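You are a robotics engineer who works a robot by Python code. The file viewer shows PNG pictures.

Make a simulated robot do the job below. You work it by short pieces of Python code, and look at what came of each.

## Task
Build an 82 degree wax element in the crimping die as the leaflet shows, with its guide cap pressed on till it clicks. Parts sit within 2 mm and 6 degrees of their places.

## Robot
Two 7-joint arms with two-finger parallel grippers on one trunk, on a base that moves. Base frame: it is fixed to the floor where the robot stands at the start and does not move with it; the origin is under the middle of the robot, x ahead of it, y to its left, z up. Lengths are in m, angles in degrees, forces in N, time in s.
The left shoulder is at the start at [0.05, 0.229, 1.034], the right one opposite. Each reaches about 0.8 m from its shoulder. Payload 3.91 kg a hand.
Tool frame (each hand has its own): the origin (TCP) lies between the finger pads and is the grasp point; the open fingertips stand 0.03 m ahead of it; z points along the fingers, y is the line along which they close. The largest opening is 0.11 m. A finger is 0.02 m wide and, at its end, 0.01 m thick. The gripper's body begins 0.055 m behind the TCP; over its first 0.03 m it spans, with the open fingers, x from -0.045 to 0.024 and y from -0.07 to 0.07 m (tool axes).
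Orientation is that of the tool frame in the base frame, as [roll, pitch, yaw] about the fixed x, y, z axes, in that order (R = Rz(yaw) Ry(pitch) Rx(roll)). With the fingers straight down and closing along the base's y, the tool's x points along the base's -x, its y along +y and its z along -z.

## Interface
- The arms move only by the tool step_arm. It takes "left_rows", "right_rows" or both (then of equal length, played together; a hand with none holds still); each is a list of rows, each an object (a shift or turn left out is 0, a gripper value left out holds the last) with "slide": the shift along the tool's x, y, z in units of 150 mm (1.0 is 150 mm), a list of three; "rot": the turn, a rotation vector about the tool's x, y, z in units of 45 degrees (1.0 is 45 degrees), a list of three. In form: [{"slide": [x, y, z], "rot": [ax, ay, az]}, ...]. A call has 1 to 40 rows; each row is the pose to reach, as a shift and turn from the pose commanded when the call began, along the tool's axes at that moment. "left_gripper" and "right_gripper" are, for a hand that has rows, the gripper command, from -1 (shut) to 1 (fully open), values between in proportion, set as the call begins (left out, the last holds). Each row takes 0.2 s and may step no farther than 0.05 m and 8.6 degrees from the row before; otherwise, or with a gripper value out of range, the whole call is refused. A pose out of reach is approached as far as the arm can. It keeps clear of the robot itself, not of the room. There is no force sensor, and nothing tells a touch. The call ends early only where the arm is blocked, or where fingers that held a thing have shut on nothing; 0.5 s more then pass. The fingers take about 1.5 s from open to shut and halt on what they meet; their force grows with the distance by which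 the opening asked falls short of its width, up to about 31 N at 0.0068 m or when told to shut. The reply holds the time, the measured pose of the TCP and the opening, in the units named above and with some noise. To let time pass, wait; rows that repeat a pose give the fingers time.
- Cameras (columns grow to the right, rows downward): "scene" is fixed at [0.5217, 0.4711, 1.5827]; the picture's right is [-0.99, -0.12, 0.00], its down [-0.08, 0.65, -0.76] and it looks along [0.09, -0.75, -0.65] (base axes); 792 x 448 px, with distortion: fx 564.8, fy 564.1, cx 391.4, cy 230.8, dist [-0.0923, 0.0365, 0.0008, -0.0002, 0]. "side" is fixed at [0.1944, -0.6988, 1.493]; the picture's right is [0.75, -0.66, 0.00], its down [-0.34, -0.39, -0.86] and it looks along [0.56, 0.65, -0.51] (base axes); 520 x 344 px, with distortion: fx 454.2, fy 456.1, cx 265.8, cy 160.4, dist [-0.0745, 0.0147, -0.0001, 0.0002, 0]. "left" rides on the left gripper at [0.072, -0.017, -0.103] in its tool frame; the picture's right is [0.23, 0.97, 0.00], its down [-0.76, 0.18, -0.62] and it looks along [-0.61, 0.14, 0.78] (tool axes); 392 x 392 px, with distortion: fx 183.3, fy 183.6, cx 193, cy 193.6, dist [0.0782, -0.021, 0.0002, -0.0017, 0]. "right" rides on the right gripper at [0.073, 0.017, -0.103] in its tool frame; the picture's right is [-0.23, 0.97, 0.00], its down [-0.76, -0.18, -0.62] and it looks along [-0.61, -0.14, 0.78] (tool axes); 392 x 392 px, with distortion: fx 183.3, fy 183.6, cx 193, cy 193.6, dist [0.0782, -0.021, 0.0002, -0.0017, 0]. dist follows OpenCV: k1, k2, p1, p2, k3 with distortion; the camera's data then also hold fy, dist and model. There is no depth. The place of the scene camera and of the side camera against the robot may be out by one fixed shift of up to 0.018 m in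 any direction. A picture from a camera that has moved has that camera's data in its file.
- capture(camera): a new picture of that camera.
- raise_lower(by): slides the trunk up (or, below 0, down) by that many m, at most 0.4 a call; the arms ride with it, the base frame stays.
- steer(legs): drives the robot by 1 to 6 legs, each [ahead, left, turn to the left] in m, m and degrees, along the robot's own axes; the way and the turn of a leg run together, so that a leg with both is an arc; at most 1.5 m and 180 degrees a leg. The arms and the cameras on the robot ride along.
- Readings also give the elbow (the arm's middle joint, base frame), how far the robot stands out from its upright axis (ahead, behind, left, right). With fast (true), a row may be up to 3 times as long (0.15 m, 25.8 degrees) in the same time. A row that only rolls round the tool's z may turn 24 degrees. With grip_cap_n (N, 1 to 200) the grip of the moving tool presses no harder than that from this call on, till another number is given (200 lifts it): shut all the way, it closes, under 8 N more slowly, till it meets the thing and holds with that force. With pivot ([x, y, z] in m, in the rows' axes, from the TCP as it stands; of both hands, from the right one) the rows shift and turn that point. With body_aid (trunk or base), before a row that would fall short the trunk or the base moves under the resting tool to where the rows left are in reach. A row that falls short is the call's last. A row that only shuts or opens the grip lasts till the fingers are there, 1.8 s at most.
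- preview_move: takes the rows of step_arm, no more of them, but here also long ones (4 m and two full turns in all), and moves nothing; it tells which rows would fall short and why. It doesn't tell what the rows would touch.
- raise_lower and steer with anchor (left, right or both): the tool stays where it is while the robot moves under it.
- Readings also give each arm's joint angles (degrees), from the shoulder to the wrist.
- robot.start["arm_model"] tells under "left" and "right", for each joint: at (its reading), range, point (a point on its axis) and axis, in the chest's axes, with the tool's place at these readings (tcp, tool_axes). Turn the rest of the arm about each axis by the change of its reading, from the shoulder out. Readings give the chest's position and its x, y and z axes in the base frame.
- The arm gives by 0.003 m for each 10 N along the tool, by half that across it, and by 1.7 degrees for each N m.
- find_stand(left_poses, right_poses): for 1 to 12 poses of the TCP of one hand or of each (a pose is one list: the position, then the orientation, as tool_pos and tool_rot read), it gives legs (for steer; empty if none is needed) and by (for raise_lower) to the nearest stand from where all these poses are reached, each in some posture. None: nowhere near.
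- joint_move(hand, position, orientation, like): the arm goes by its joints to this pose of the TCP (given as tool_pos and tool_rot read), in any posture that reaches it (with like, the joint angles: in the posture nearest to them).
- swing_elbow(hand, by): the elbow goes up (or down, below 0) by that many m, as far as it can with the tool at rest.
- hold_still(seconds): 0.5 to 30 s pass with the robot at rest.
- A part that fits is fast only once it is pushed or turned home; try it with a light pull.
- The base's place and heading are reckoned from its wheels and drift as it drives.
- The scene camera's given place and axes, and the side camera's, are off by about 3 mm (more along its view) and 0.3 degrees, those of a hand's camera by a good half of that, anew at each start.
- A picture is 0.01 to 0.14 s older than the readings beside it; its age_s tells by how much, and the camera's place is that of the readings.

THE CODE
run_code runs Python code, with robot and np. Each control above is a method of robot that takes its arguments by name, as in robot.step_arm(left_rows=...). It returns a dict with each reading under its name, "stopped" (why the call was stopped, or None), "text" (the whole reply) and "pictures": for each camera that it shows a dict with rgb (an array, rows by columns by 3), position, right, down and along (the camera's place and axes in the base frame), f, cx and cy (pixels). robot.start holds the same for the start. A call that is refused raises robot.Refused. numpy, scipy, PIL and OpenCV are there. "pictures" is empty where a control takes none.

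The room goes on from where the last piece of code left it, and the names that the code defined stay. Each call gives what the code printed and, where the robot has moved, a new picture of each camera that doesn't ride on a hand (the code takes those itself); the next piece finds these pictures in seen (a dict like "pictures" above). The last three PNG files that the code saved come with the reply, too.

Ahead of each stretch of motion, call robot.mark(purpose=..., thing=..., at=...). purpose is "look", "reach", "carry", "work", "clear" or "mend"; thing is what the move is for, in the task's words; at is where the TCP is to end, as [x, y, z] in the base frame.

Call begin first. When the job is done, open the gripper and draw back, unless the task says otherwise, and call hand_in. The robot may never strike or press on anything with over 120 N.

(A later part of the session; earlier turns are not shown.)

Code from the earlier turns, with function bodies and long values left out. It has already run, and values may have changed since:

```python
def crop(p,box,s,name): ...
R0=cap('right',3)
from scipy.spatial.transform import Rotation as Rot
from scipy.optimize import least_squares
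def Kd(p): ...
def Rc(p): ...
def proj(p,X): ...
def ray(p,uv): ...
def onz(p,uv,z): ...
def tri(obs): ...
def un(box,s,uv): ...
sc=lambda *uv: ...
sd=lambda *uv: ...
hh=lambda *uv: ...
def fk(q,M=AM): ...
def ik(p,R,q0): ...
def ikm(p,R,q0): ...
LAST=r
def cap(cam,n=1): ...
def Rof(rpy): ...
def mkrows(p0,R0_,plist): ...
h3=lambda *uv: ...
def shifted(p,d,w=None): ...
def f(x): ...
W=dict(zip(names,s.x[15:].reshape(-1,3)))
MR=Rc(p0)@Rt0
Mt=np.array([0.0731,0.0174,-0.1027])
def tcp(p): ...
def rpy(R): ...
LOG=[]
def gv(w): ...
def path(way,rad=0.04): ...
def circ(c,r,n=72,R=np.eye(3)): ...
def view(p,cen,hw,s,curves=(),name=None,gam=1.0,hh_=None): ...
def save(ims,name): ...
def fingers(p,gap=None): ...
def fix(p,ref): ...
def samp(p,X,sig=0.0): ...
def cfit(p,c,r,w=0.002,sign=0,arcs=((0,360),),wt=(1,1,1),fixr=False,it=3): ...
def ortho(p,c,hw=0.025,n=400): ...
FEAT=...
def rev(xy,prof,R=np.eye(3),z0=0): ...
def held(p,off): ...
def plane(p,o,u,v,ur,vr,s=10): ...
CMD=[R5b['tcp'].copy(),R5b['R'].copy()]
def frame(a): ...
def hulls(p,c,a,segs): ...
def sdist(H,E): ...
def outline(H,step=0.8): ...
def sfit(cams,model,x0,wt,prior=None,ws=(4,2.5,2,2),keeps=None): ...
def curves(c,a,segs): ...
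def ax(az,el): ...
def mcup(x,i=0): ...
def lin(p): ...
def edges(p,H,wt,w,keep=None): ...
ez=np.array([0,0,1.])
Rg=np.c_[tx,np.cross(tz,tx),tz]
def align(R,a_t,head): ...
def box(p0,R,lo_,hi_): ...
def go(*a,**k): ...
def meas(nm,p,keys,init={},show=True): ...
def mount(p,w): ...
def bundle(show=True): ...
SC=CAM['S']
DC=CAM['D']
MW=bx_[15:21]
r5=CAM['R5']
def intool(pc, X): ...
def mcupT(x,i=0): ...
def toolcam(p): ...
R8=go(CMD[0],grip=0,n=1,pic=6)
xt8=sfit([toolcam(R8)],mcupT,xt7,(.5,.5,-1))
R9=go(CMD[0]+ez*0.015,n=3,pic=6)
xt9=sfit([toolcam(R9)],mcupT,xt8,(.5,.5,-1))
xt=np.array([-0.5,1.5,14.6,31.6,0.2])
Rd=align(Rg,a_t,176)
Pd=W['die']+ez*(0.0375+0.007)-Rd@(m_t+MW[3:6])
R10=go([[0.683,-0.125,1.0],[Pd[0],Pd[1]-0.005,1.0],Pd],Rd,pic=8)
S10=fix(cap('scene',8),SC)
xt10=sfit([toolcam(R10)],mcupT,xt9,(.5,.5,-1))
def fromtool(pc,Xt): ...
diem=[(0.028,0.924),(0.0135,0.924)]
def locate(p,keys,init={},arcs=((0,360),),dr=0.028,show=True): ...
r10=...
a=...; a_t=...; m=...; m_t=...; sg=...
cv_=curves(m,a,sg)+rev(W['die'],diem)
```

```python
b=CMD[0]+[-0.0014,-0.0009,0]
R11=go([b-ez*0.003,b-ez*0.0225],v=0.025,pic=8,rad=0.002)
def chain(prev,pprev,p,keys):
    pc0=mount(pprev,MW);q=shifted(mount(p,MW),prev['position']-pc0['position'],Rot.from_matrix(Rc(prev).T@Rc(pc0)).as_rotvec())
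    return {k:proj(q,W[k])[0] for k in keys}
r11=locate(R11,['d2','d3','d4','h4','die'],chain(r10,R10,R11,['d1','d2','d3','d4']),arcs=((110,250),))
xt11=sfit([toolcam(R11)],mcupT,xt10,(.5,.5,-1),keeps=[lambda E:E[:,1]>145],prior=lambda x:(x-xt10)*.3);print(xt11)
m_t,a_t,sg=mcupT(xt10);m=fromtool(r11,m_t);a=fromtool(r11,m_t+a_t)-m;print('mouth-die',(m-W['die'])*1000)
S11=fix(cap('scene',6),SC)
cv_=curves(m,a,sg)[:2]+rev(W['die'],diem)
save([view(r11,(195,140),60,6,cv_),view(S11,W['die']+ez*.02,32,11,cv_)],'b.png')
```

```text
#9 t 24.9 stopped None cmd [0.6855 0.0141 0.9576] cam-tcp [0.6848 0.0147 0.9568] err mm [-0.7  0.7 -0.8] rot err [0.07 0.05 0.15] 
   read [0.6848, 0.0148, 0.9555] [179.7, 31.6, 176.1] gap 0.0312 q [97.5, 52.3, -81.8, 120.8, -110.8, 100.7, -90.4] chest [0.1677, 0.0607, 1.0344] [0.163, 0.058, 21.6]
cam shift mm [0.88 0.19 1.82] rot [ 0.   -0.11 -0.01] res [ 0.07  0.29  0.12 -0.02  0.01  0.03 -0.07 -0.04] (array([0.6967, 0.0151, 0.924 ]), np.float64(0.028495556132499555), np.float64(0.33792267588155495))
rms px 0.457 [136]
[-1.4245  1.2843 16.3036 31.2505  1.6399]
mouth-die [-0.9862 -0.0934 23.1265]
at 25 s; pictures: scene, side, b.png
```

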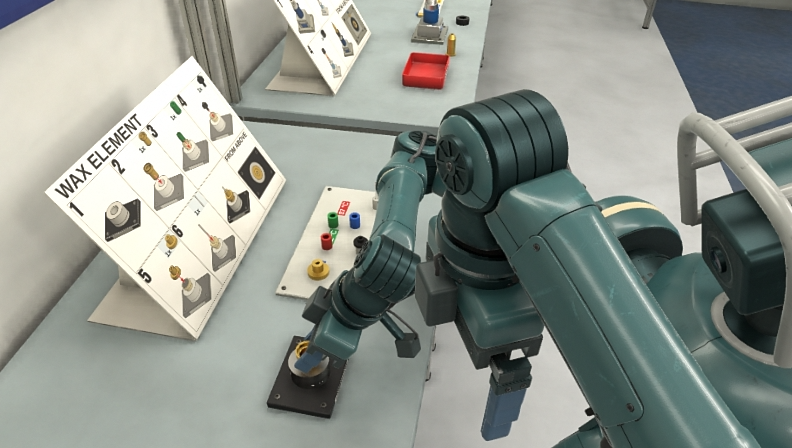

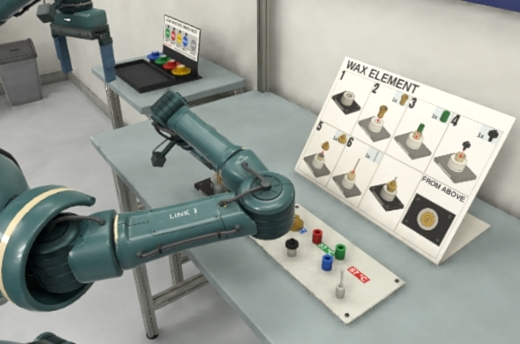

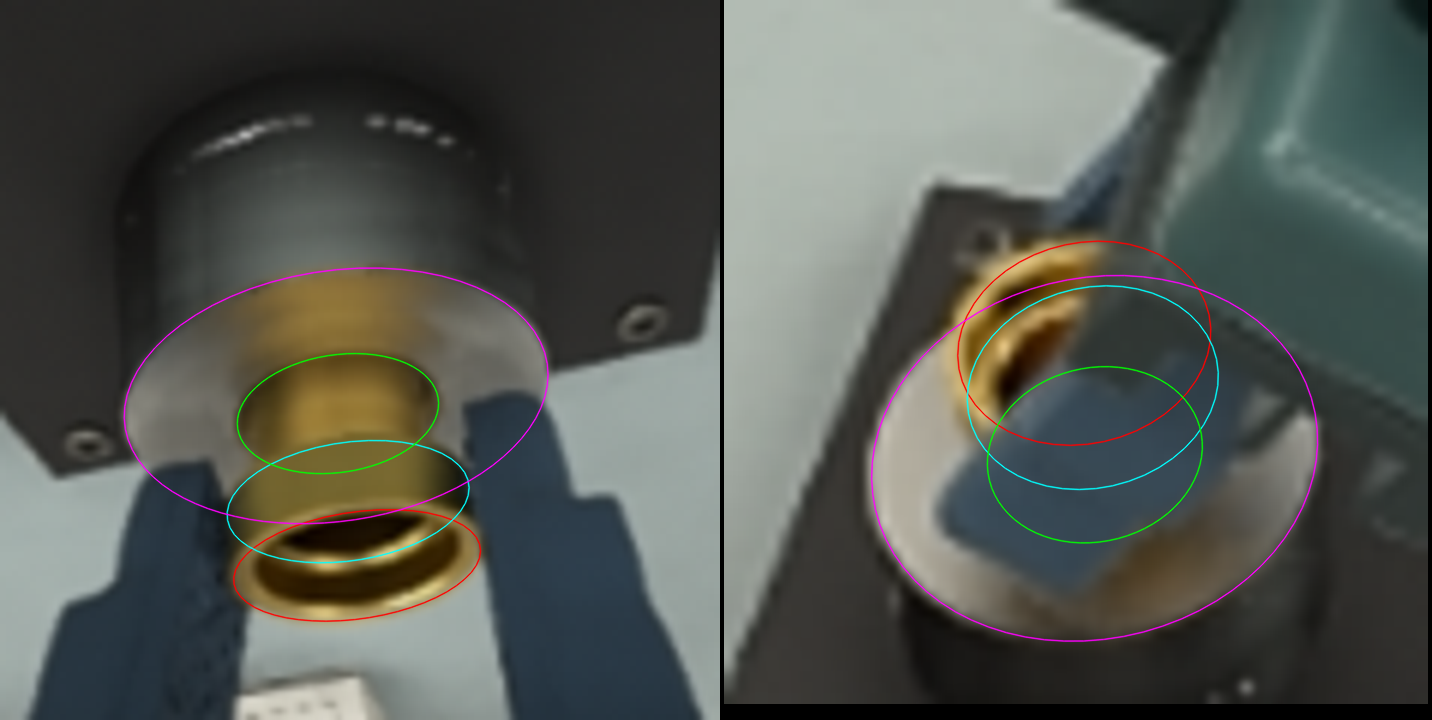

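```python
robot.mark(purpose="clear",thing="brass cup in the crimping die",at=[float(v) for v in CMD[0]])
R12=go(CMD[0],grip=0.044,n=1,pic=8)
r12=locate(R12,['d1','d2','d3','d4','h4'],chain(r11,R11,R12,['d1','d2','d3','d4']))
S12=fix(cap('scene',6),SC)
for h in (0.014,0.016,0.018): print(cfit(r12,W['die']+ez*h,0.016,0.003,1,arcs=((-80,80),),wt=(-.5,-.5,1),fixr=True))
cv_=curves(W['die']+ez*.016,ez,sg)[:2]+rev(W['die'],diem)
save([view(r12,(195,140),60,6,cv_),view(S12,W['die']+ez*.02,32,11,cv_)],'b.png')
Rw=Rof([180,0,176])
pl=[(CMD[0]+[-0.01,0,0.04],CMD[1]),([0.72,-0.29,1.01],Rw),([0.7264,-0.3092,0.935],Rw),([0.7264,-0.3092,1.0],Rw),([0.696,0.015,1.0],Rw)]
print(robot.preview_move(right_rows=mkrows(CMD[0],CMD[1],pl)))
```

```text
#10 t 25.4 stopped None cmd [0.6855 0.0141 0.9576] cam-tcp [0.6843 0.0132 0.958 ] err mm [-1.2 -0.9  0.4] rot err [0.19 0.02 0.09] 
   read [0.6856, 0.0138, 0.956] [179.5, 31.5, 176.1] gap 0.0441 q [97.4, 52.5, -81.7, 120.9, -110.8, 100.6, -90.5] chest [0.1677, 0.0605, 1.0344] [0.163, 0.0579, 21.6]
cam shift mm [1.55 0.32 0.58] rot [-0.08 -0.    0.03] res [-0.08 -0.21  0.03  0.11  0.08 -0.1  -0.15  0.14  0.06  0.06] 
(array([0.7026, 0.0139, 0.938 ]), 0.016, np.float64(0.2986640711312606), np.float64(1.0))
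(array([0.6983, 0.0145, 0.94  ]), 0.016, np.float64(0.23208306555525127), np.float64(1.0))
(array([0.694 , 0.0152, 0.942 ]), 0.016, np.float64(0.26885885572131474), np.float64(1.0))
{'stopped': None, 'text': 'every row is in reach', 'every row is in reach': '', 'pictures': {}}
at 25 s; pictures: scene, side, b.png
```

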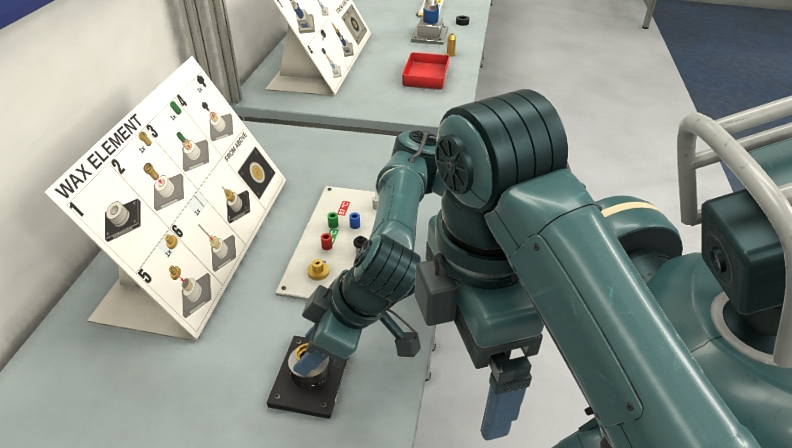

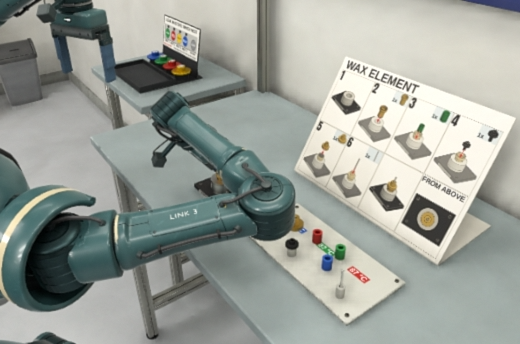

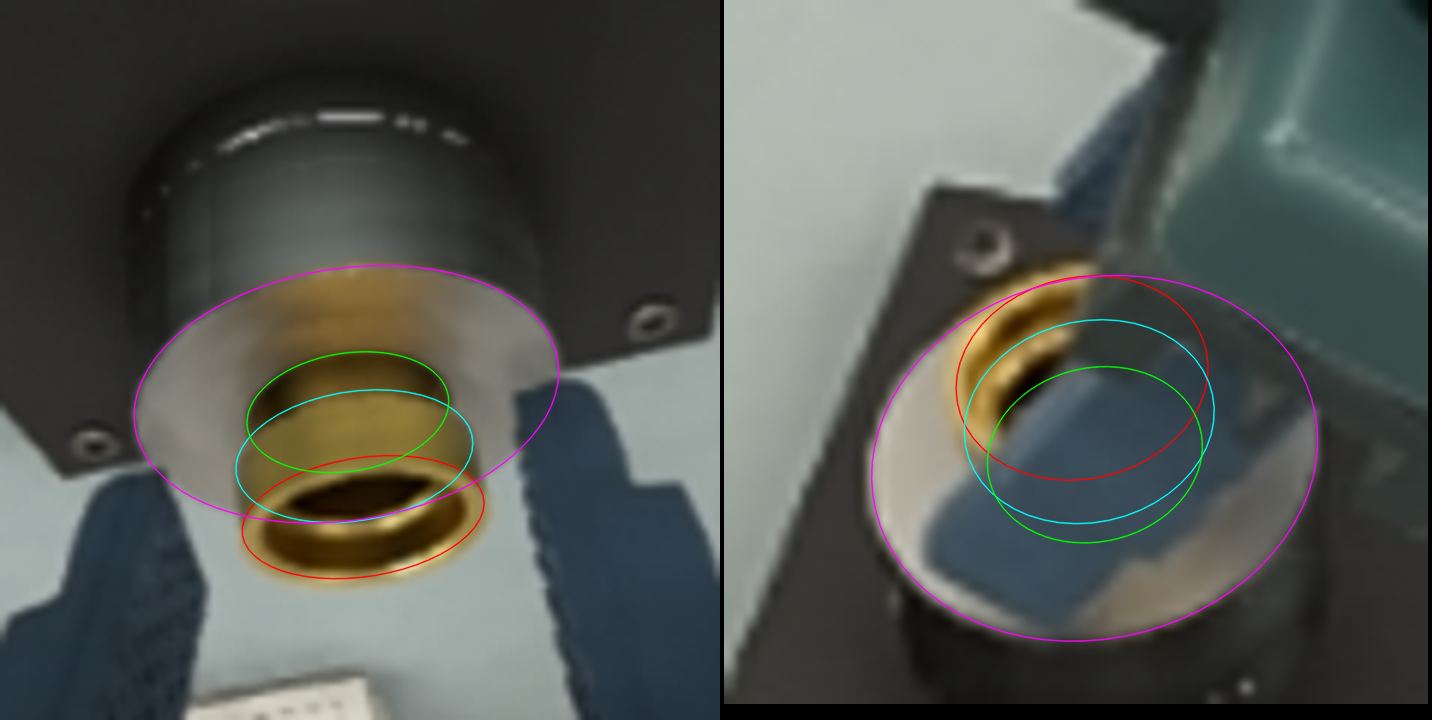

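```python
T0=toolcam(R0)
def tc(dy): return shifted(T0,np.array([0,-dy,0]))
e8=lambda *uv: un((125,110),8,uv)
for nm,sg_,a,b in [('Lnear',-1,hh(305,417),e8(271,393)),('Lfar',-1,hh(332,462),e8(328,540)),('Rnear',1,hh(668,338),e8(800,275))]:
    print(nm,*tri([(tc(sg_*.0551),a),(tc(sg_*.02485),b)]))
FC=np.array([0.0015,0.0015,0])
Pgr=W['green']-Rw@(FC+MW[3:6]);print(Pgr)
robot.mark(purpose="reach",thing="green 82 degree wax pellet",at=[float(Pgr[0]),float(Pgr[1]),0.9345])
R13=go([CMD[0]+[-0.003,0,0.06],[Pgr[0],Pgr[1],1.02],[Pgr[0],Pgr[1],0.958]],Rw,v=0.2,pic=8,rad=0.03)
r13=locate(R13,['h2','green','blue','red'])
print(intool(r13,W['green']),LAST['right_elbow'])
crop(R13,(0,0,392,260),3,'a.png')
S13=fix(cap('scene',8),SC);D13=fix(cap('side',8),DC)
cv_=curves(W['die']+ez*.0172,ez,sg)[:2]+rev(W['die'],diem[:1])
save([view(S13,W['die']+ez*.01,28,12,cv_),view(D13,W['die']+ez*.01,20,14,cv_)],'b.png')
```

```text
Lnear [0.0132 0.0014 0.0248] [array([-0. , -0.2]), array([0. , 0.2])]
Lfar [-0.0067  0.0001  0.0286] [array([-0.1, -0.5]), array([0.1, 0.5])]
Rnear [0.012  0.0029 0.0284] [array([-0. , -0.2]), array([0. , 0.2])]
[ 0.7268 -0.3099  0.9152]
#11 t 28.7 stopped None cmd [ 0.7268 -0.3099  0.958 ] cam-tcp [ 0.7253 -0.3077  0.9566] err mm [-1.6  2.1 -1.4] rot err [0.   0.21 0.1 ] 
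   read [0.7262, -0.3085, 0.9575] [179.9, -0.1, 176.1] gap 0.0441 q [98.1, 84.3, -78.4, 85.3, -90.7, 109.9, -153.2] chest [0.1677, 0.0604, 1.0345] [0.163, 0.0579, 21.6]
cam shift mm [ 1.42 -1.77  0.46] rot [ 0.11 -0.06 -0.21] res [ 0.03 -0.05  0.02  0.05 -0.05  0.   -0.    0.01] 
[0.0013 0.0011 0.042 ] [0.4595, -0.401, 1.0457]
at 29 s; pictures: scene, side, a.png, b.png
```

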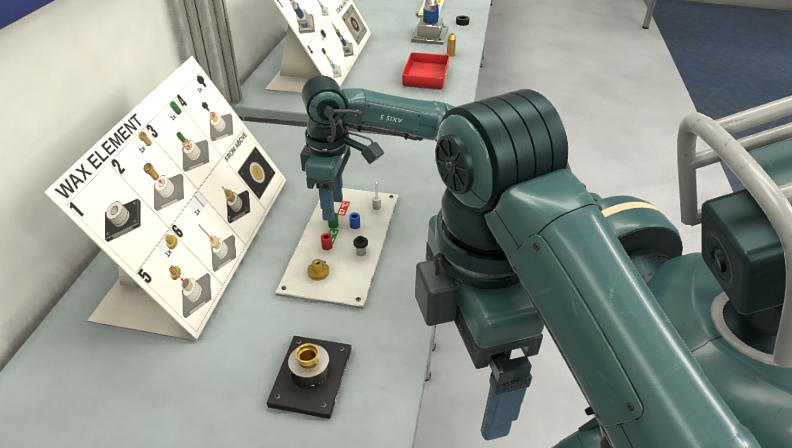

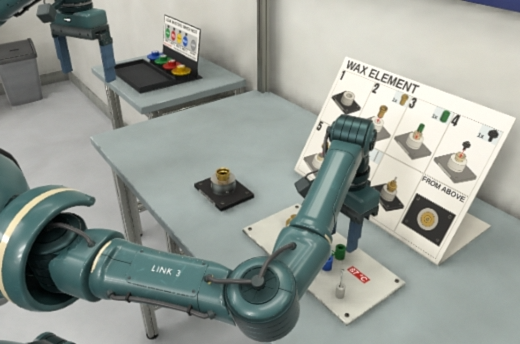

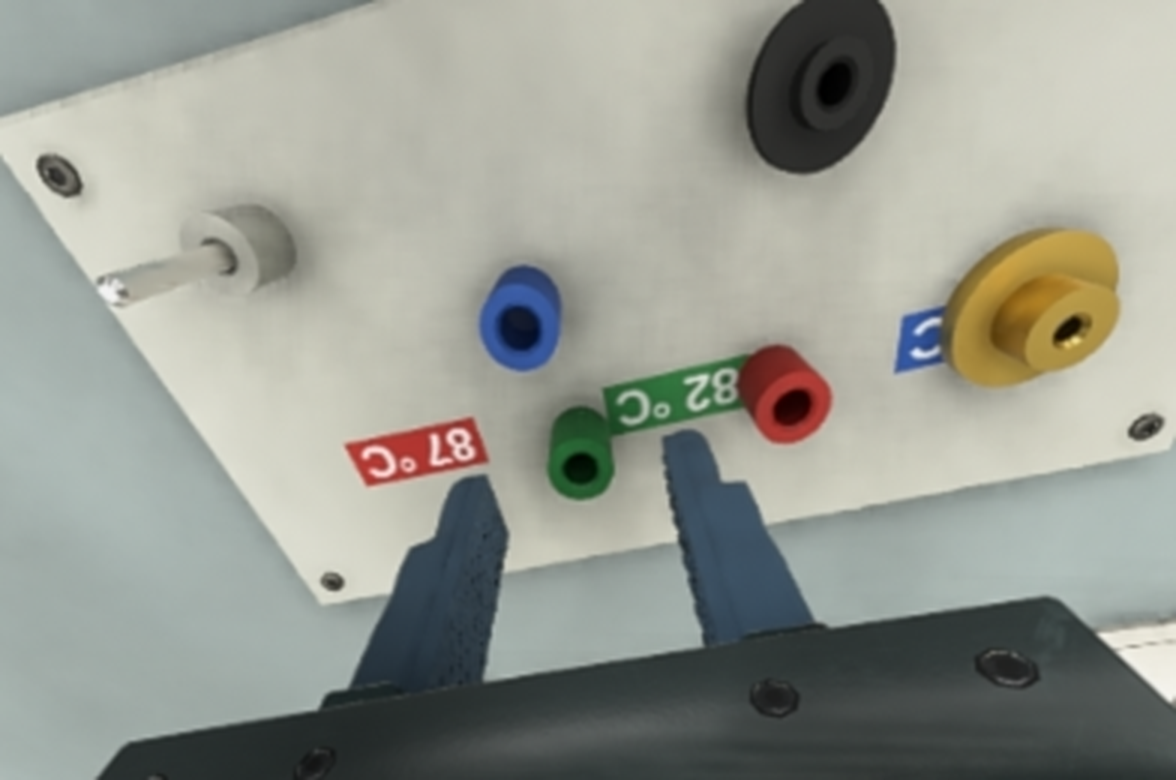

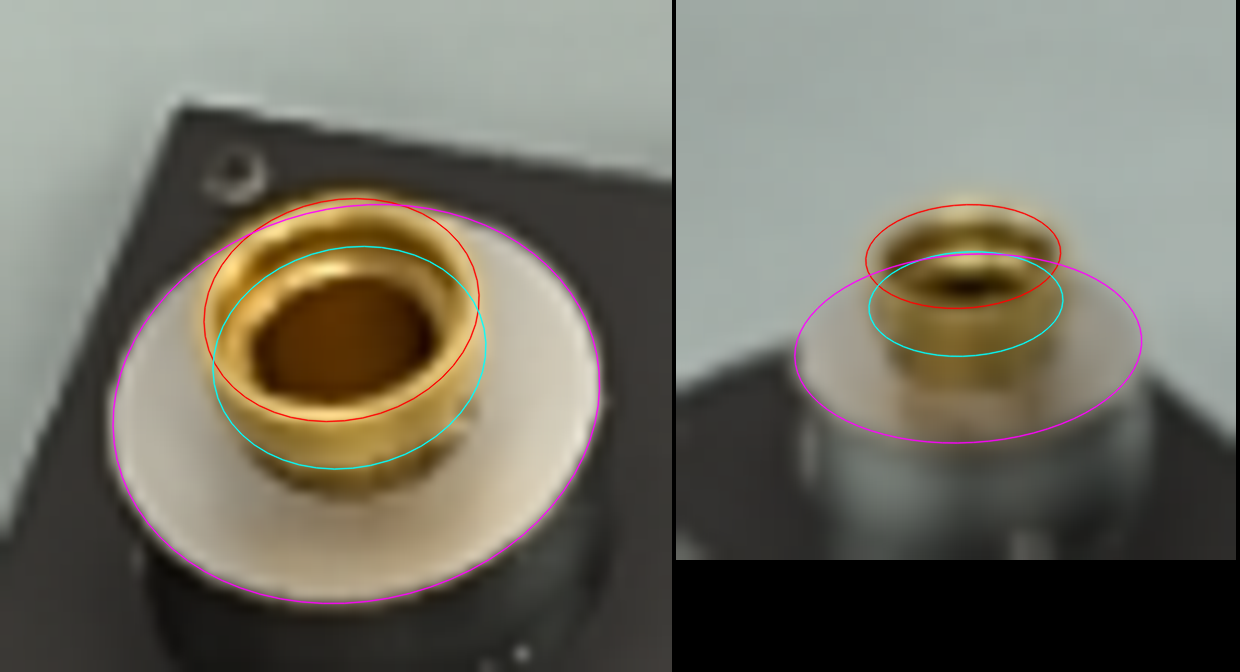

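```python
FC=np.array([0.0025,0.0015,0])
d=intool(r13,W['green'])-(FC+[0,0,0.018])
R14=go(CMD[0]+CMD[1]@d,v=0.05,grip=0.032,pic=6)
r14=locate(R14,['h2','green','blue','red'],chain(r13,R13,R14,['h2','green','blue','red']));e=intool(r14,W['green']);print(e)
if abs(e[1]-FC[1])<0.0012 and abs(e[0]-FC[0])<0.002:
    R15=go(CMD[0],grip=0,n=1,pic=8)
    r15=locate(R15,['h2','blue','red'],chain(r14,R14,R15,['h2','blue','red']))
    c,r_,e_,ok=cfit(r15,W['green'],0.005,0.002,1);print(c,r_,e_,intool(r15,c))
    PEL=[[(0.0095,0),(0.0095,-0.024)]]
    save([view(r14,(195,165),40,8,curves(W['green'],ez,PEL),gam=.7),view(r15,(195,165),40,8,curves(c,ez,PEL),gam=.7)],'a.png')
```

```text
#12 t 30.0 stopped None cmd [ 0.728  -0.3103  0.934 ] cam-tcp [ 0.7296 -0.3095  0.933 ] err mm [ 1.5  0.9 -1. ] rot err [-0.01  0.24  0.  ] 
   read [0.7289, -0.3098, 0.933] [179.9, -0.1, 176.1] gap 0.0321 q [95.3, 85.2, -79.7, 86.1, -90.5, 105.7, -153.3] chest [0.1677, 0.0605, 1.0344] [0.163, 0.058, 21.6]
cam shift mm [1.11 1.86 2.15] rot [-0.53  0.82 -1.04] res [-0.02 -0.27  0.3   0.19  0.    1.31 -0.21 -0.59] 
[0.0031 0.0015 0.0192]
#13 t 30.7 stopped None cmd [ 0.728  -0.3103  0.934 ] cam-tcp [ 0.7297 -0.3094  0.933 ] err mm [ 1.6  1.  -1. ] rot err [-0.02  0.24  0.  ] 
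   read [0.729, -0.3098, 0.9329] [179.9, -0.1, 176.1] gap 0.0178 q [95.3, 85.2, -79.7, 86.1, -90.5, 105.7, -153.3] chest [0.1677, 0.0605, 1.0344] [0.163, 0.058, 21.6]
cam shift mm [0.86 1.5  2.13] rot [-0.41  0.82 -1.01] res [-0.04 -0.18  0.12  1.6  -0.09 -0.31] 
[ 0.7259 -0.3094  0.9152] 0.004979836408960121 0.11013024870743271 [0.0034 0.0013 0.0192]
at 31 s; pictures: scene, side, a.png
```

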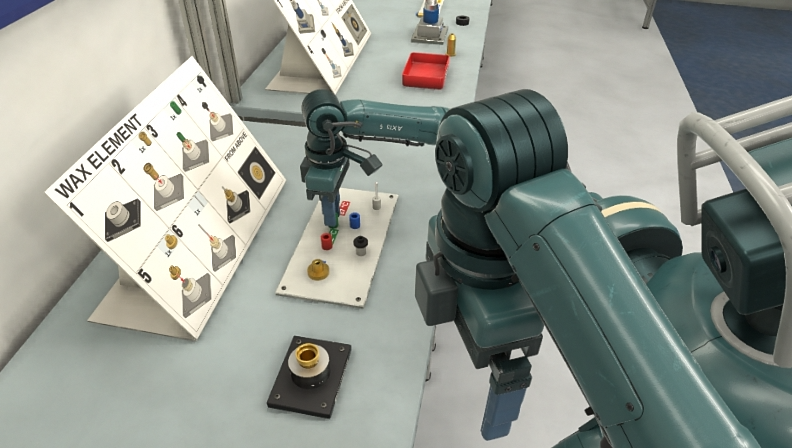

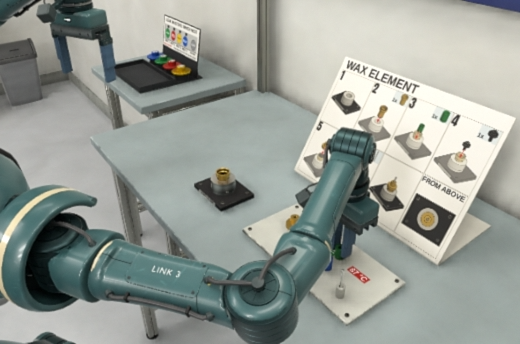

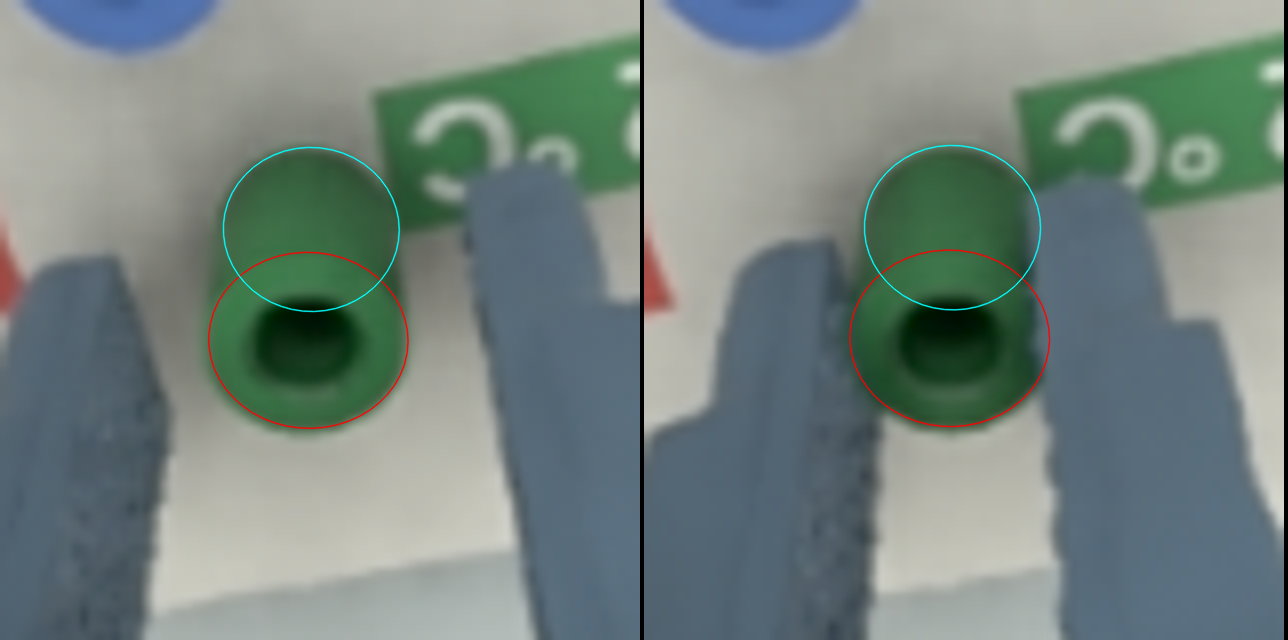

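```python
GW=(-1,1.3,-.6)
def mp(x,i=0): return np.array([x[0],x[1],915.2])/1000,ez,[[(x[2]/1000,0),(x[2]/1000,-x[3]/1000)]]
xp=sfit([r13],mp,[726.4,-309.2,9.5,24],GW,ws=(2,2,1.5));print(xp)
def mp2(x,i=0): return x[:3]/1000,ez,[[(xp[2]/1000,0),(xp[2]/1000,-xp[3]/1000)]]
pc0=mount(R13,MW);q14=shifted(mount(R14,MW),r13['position']-pc0['position'],Rot.from_matrix(Rc(r13).T@Rc(pc0)).as_rotvec())
x_=sfit([q14],mp2,[728.5,-310.5,915.2],GW,ws=(4,3,2,1.5));print(x_,intool(q14,x_/1000))
for k in ['red','blue','green']:
    print(k,cfit(q14,onz(q14,proj(r14,W[k])[0],.9152),0.005,0.0015,1),cfit(r13,W[k],0.005,0.0015,1))
crop(R14,(0,0,392,260),3,'a.png')
save([view(r13,W['boot'],36,8,gam=.45),view(r5,W['boot']-ez*.01,24,12,gam=.45)],'b.png')
save([view(r13,W['cap']-ez*.01,36,7,gam=.8),view(r10,W['cap']-ez*.01,26,10,gam=.7),view(r12,W['cap']-ez*.01,26,10,gam=.7)],'c.png')
```

```text
rms px 0.095 [100]
[ 726.9792 -309.3994    9.4309   24.2102]
rms px 0.114 [116]
[ 728.4587 -310.6331  916.1301] [0.0036 0.0014 0.0174]
red (array([ 0.7283, -0.2517,  0.9152]), np.float64(0.004967917083032647), np.float64(0.05869711137675837), np.float64(1.0)) (array([ 0.7263, -0.2504,  0.9151]), np.float64(0.004866215464128941), np.float64(0.0754676859310466), np.float64(1.0))
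blue (array([ 0.688 , -0.3139,  0.9152]), np.float64(0.005186562921726355), np.float64(0.17867319970226447), np.float64(1.0)) (array([ 0.6866, -0.3125,  0.9151]), np.float64(0.005086565959813014), np.float64(0.2280992105263798), np.float64(1.0))
green (array([ 0.7282, -0.3105,  0.9152]), np.float64(0.005005664080483369), np.float64(0.15068075539412615), np.float64(1.0)) (array([ 0.7263, -0.3093,  0.9152]), np.float64(0.004988831459400753), np.float64(0.08898125309835353), np.float64(1.0))
at 31 s; pictures: a.png, b.png, c.png
```

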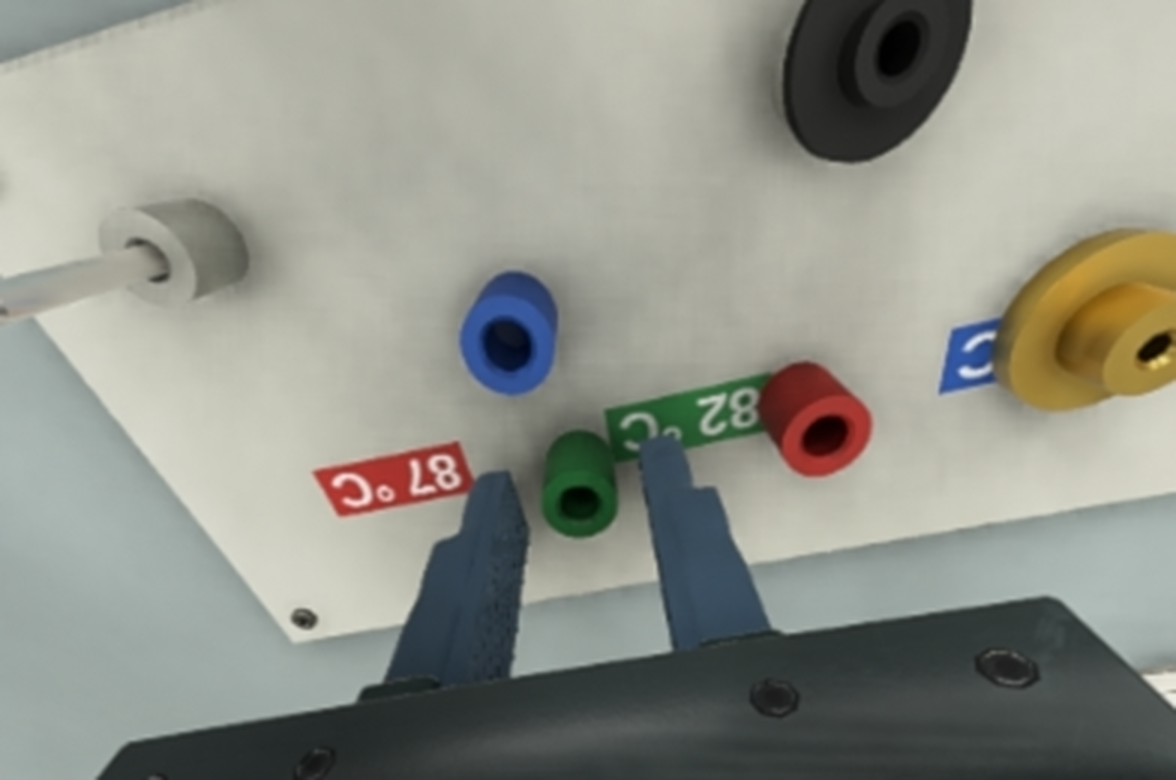

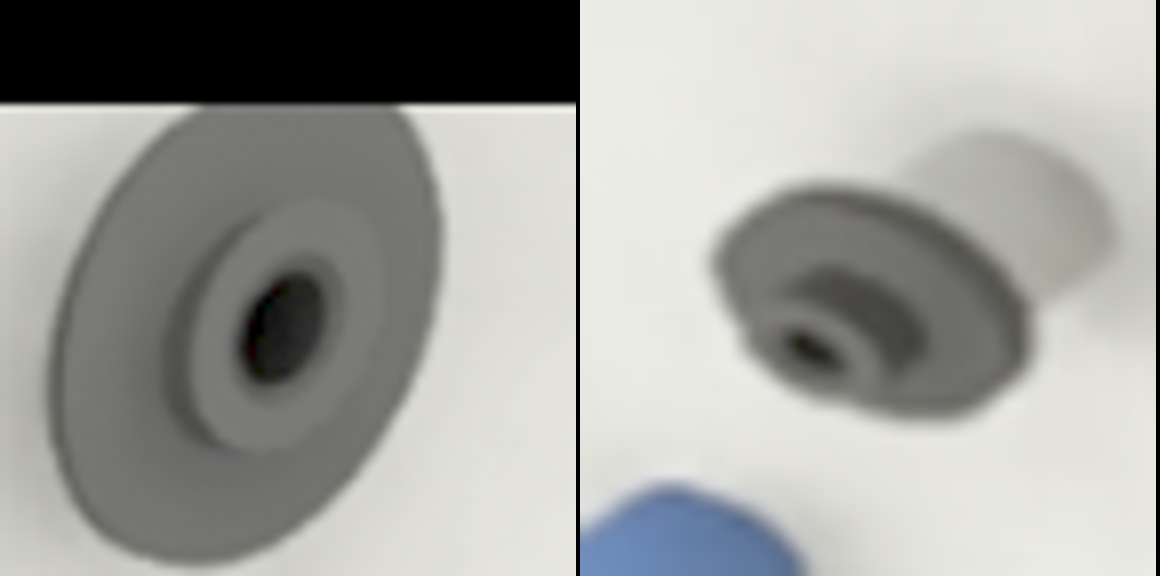

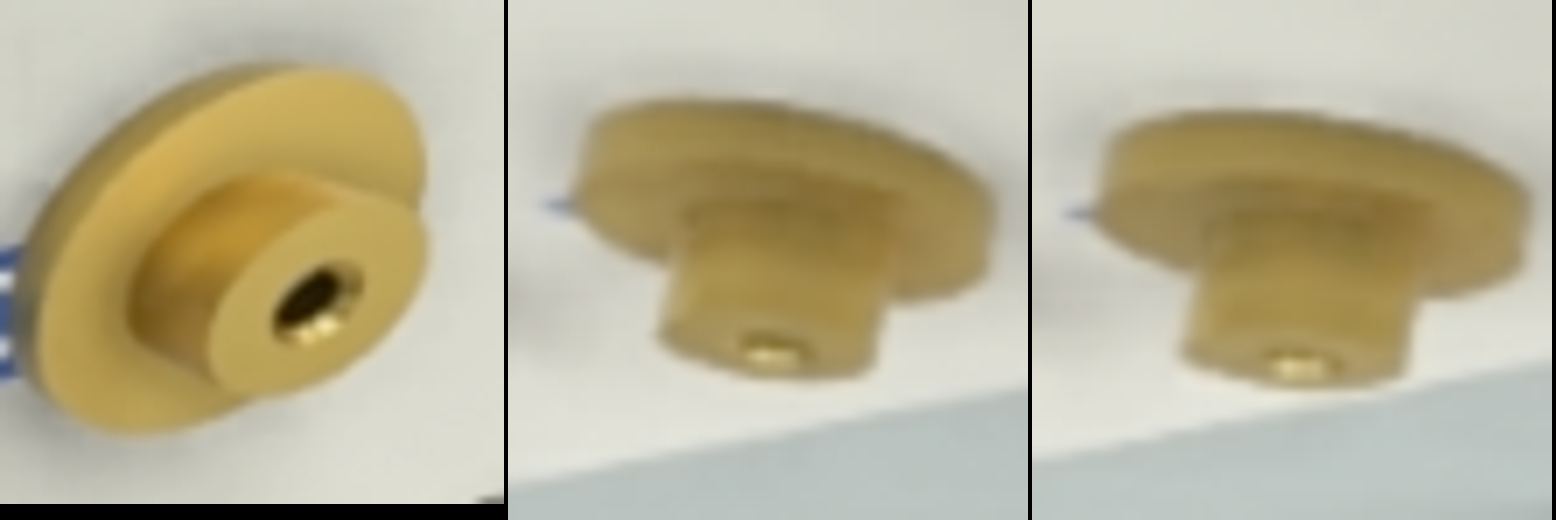

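```python
pel_t=intool(q14,[0.7283,-0.3106,0.9152]);print(pel_t)
RIM=W['die']+ez*0.0172
Pp=RIM+ez*(0.024+0.004)-Rw@(pel_t+MW[3:6]);print(Pp)
way=[[CMD[0][0],CMD[0][1],1.01],[Pp[0],Pp[1],1.01],Pp]
pv=robot.preview_move(right_rows=mkrows(CMD[0],CMD[1],[(w,Rw) for w in way]+[(Pp-ez*.02,Rw)]))['text'];print(pv)
if pv.startswith('every'):
    robot.mark(purpose="carry",thing="green wax pellet into the cup",at=[float(v) for v in Pp-ez*.016])
    R16=go(way,v=0.16,pic=8,rad=0.03)
    S16=fix(cap('scene',8),SC)
    crop(R16,(0,0,392,260),3,'a.png')
    save([view(R15,(195,165),40,8,gam=.7),view(R16,(195,165),40,8,gam=.7)],'b.png');print(LAST['right_elbow'])
```

```text
[0.0037 0.0014 0.0183]
[0.6985 0.0143 0.9875]
every row is in reach
#14 t 34.5 stopped None cmd [0.6985 0.0143 0.9875] cam-tcp [0.6979 0.0137 0.9853] err mm [-0.6 -0.6 -2.3] rot err [ 0.05  0.26 -0.02] 
   read [0.6994, 0.0155, 0.9839] [179.9, -0.1, 176.1] gap 0.0178 q [107.8, 46.8, -89.5, 92.9, -76.8, 102.8, -106.6] chest [0.1678, 0.0604, 1.0346] [0.163, 0.058, 21.6]
[0.5796, -0.2522, 1.1034]
at 35 s; pictures: scene, side, a.png, b.png
```

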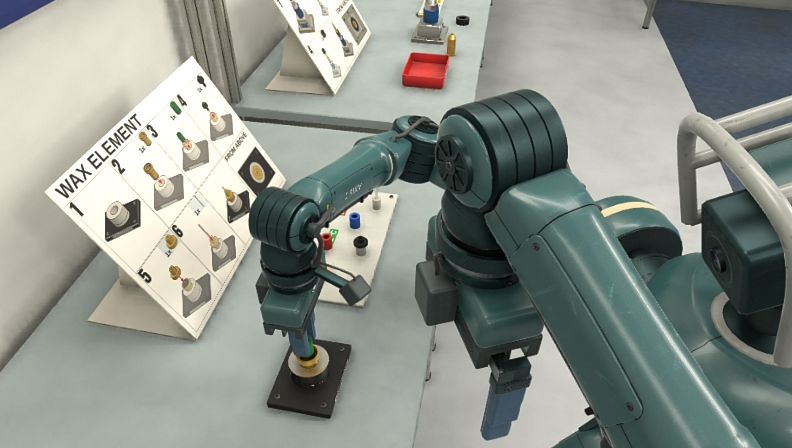

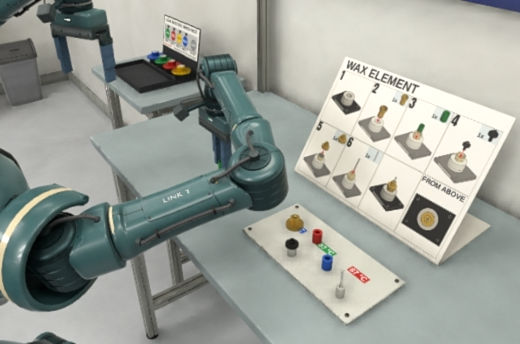

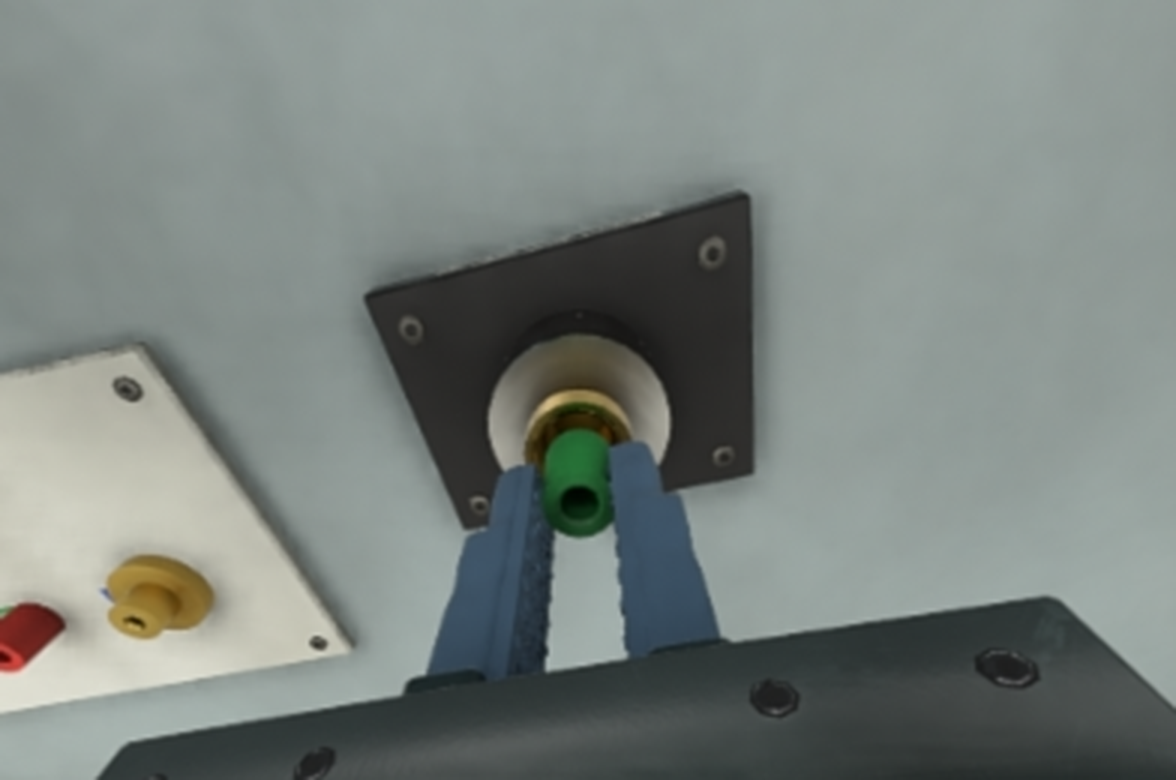

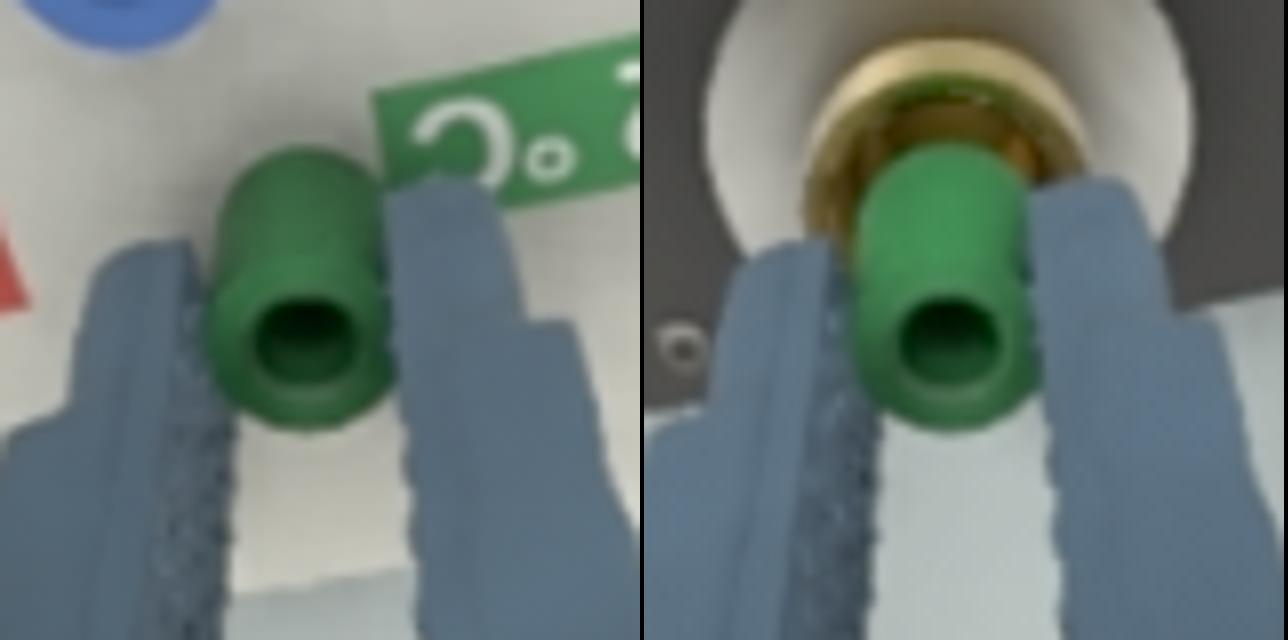

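```python
DK=['d1','d2','d3','d4','h3','h4']
r16=locate(R16,DK+['die'],{'d1':h3(479,506),'d2':h3(411,329),'d3':h3(712,252),'d4':h3(723,456),'h3':h3(127,388),'h4':h3(318,643)},arcs=((90,280),))
def rel(pc,pt,a_t=np.array([0,0,-1.]),L=0):
    m=fromtool(pc,pt);a=fromtool(pc,pt+a_t)-m
    print('top-rim mm',((m-RIM)*1000).round(2),'bottom-rim',((m-a*L-RIM)*1000).round(2),'tilt',np.degrees(a[:2]).round(2));return m,a
pel_a=intool(q14,W['green']+ez)-intool(q14,W['green'])
m,a=rel(r16,pel_t,pel_a,0.024)
print(cfit(r16,RIM-ez*.009,0.016,0.0015,1,arcs=((120,230),),wt=(-.5,-.5,1),fixr=True))
cv_=curves(m,a,PEL)+[circ(RIM,.016),circ(RIM-ez*.009,.016),circ(W['die'],.0282)]
save([view(r16,(195,155),45,8,cv_),view(S16,W['die']+ez*.025,30,12,cv_)],'b.png')
```

```text
cam shift mm [0.86 0.68 0.31] rot [-0.06 -0.07  0.08] res [ 0.01  0.02  0.06  0.08  0.04 -0.01 -0.06  0.02 -0.03  0.02  0.02 -0.  ] (array([0.696, 0.015, 0.924]), np.float64(0.028197102895900966), np.float64(0.1200280615893978))
top-rim mm [ 0.34  0.02 26.17] bottom-rim [ 0.34 -0.03  2.17] tilt [0.01 0.11]
(array([0.696 , 0.015 , 0.9322]), 0.016, np.float64(0.10450854715480783), np.float64(1.0))
at 35 s; pictures: b.png
```

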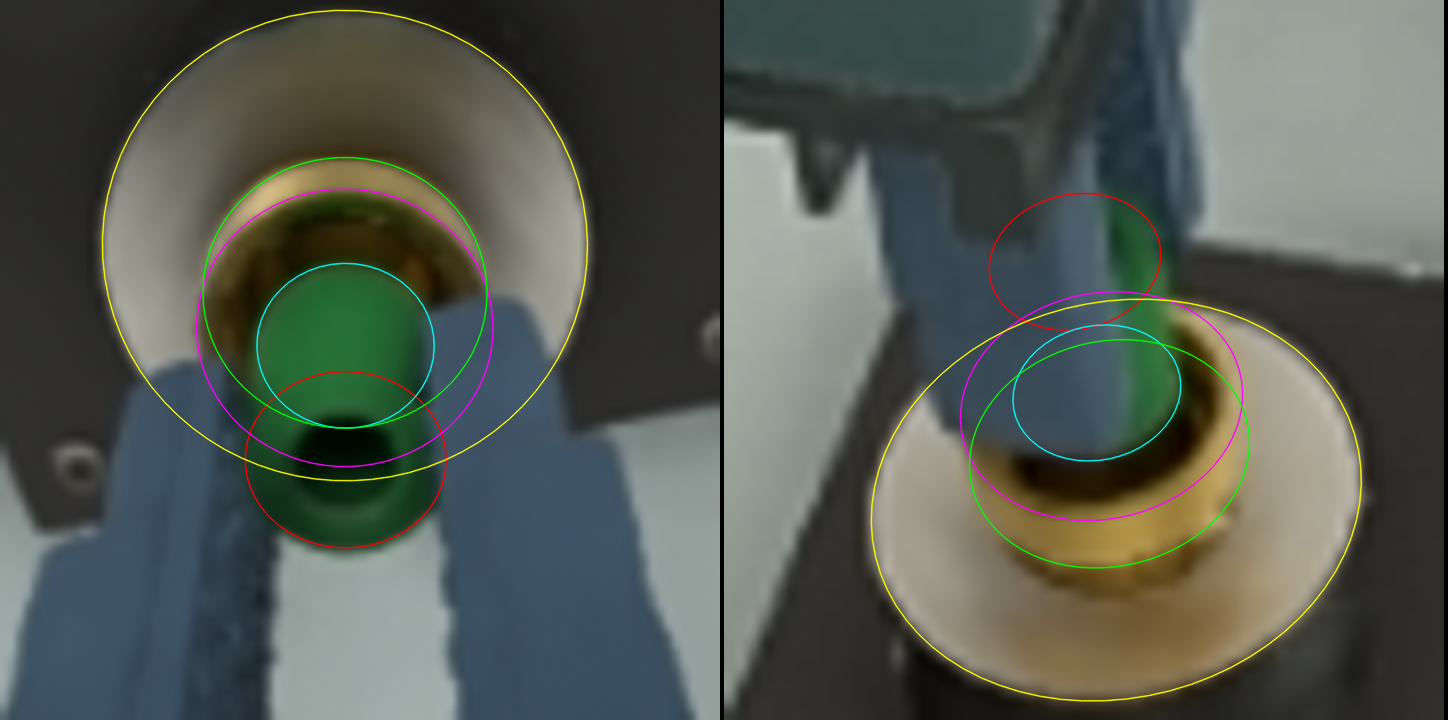

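```python
R17=go(CMD[0]+[-0.0005,0,-0.0148],v=0.025,pic=8)
r17=locate(R17,DK+['die'],chain(r16,R16,R17,DK),arcs=((100,260),))
m,a=rel(r17,pel_t,pel_a,0.024)
S17=fix(cap('scene',6),SC)
cv_=curves(m,a,PEL)+[circ(RIM,.016),circ(RIM-ez*.009,.016),circ(W['die'],.0282)]
save([view(r17,(195,155),45,8,cv_),view(S17,W['die']+ez*.025,30,12,cv_)],'b.png')
```

```text
#15 t 35.7 stopped None cmd [0.698  0.0143 0.9727] cam-tcp [0.6985 0.0158 0.9702] err mm [ 0.5  1.4 -2.5] rot err [-0.03  0.23 -0.02] 
   read [0.6992, 0.0151, 0.9705] [179.9, -0.1, 176.1] gap 0.0178 q [106.3, 47.4, -89.9, 94.1, -77.8, 101.3, -106.3] chest [0.1678, 0.0605, 1.0346] [0.163, 0.058, 21.6]
cam shift mm [-0.15 -1.31  0.97] rot [-0.01 -0.13  0.05] res [-0.13 -0.15  0.06  0.11  0.03 -0.04 -0.    0.09  0.01  0.01  0.02  0.07] (array([0.696, 0.015, 0.924]), np.float64(0.028175524783173304), np.float64(0.06607101326929263))
top-rim mm [ 0.02  0.15 11.86] bottom-rim [  0.06   0.09 -12.14] tilt [-0.08  0.14]
at 36 s; pictures: scene, side, b.png
```

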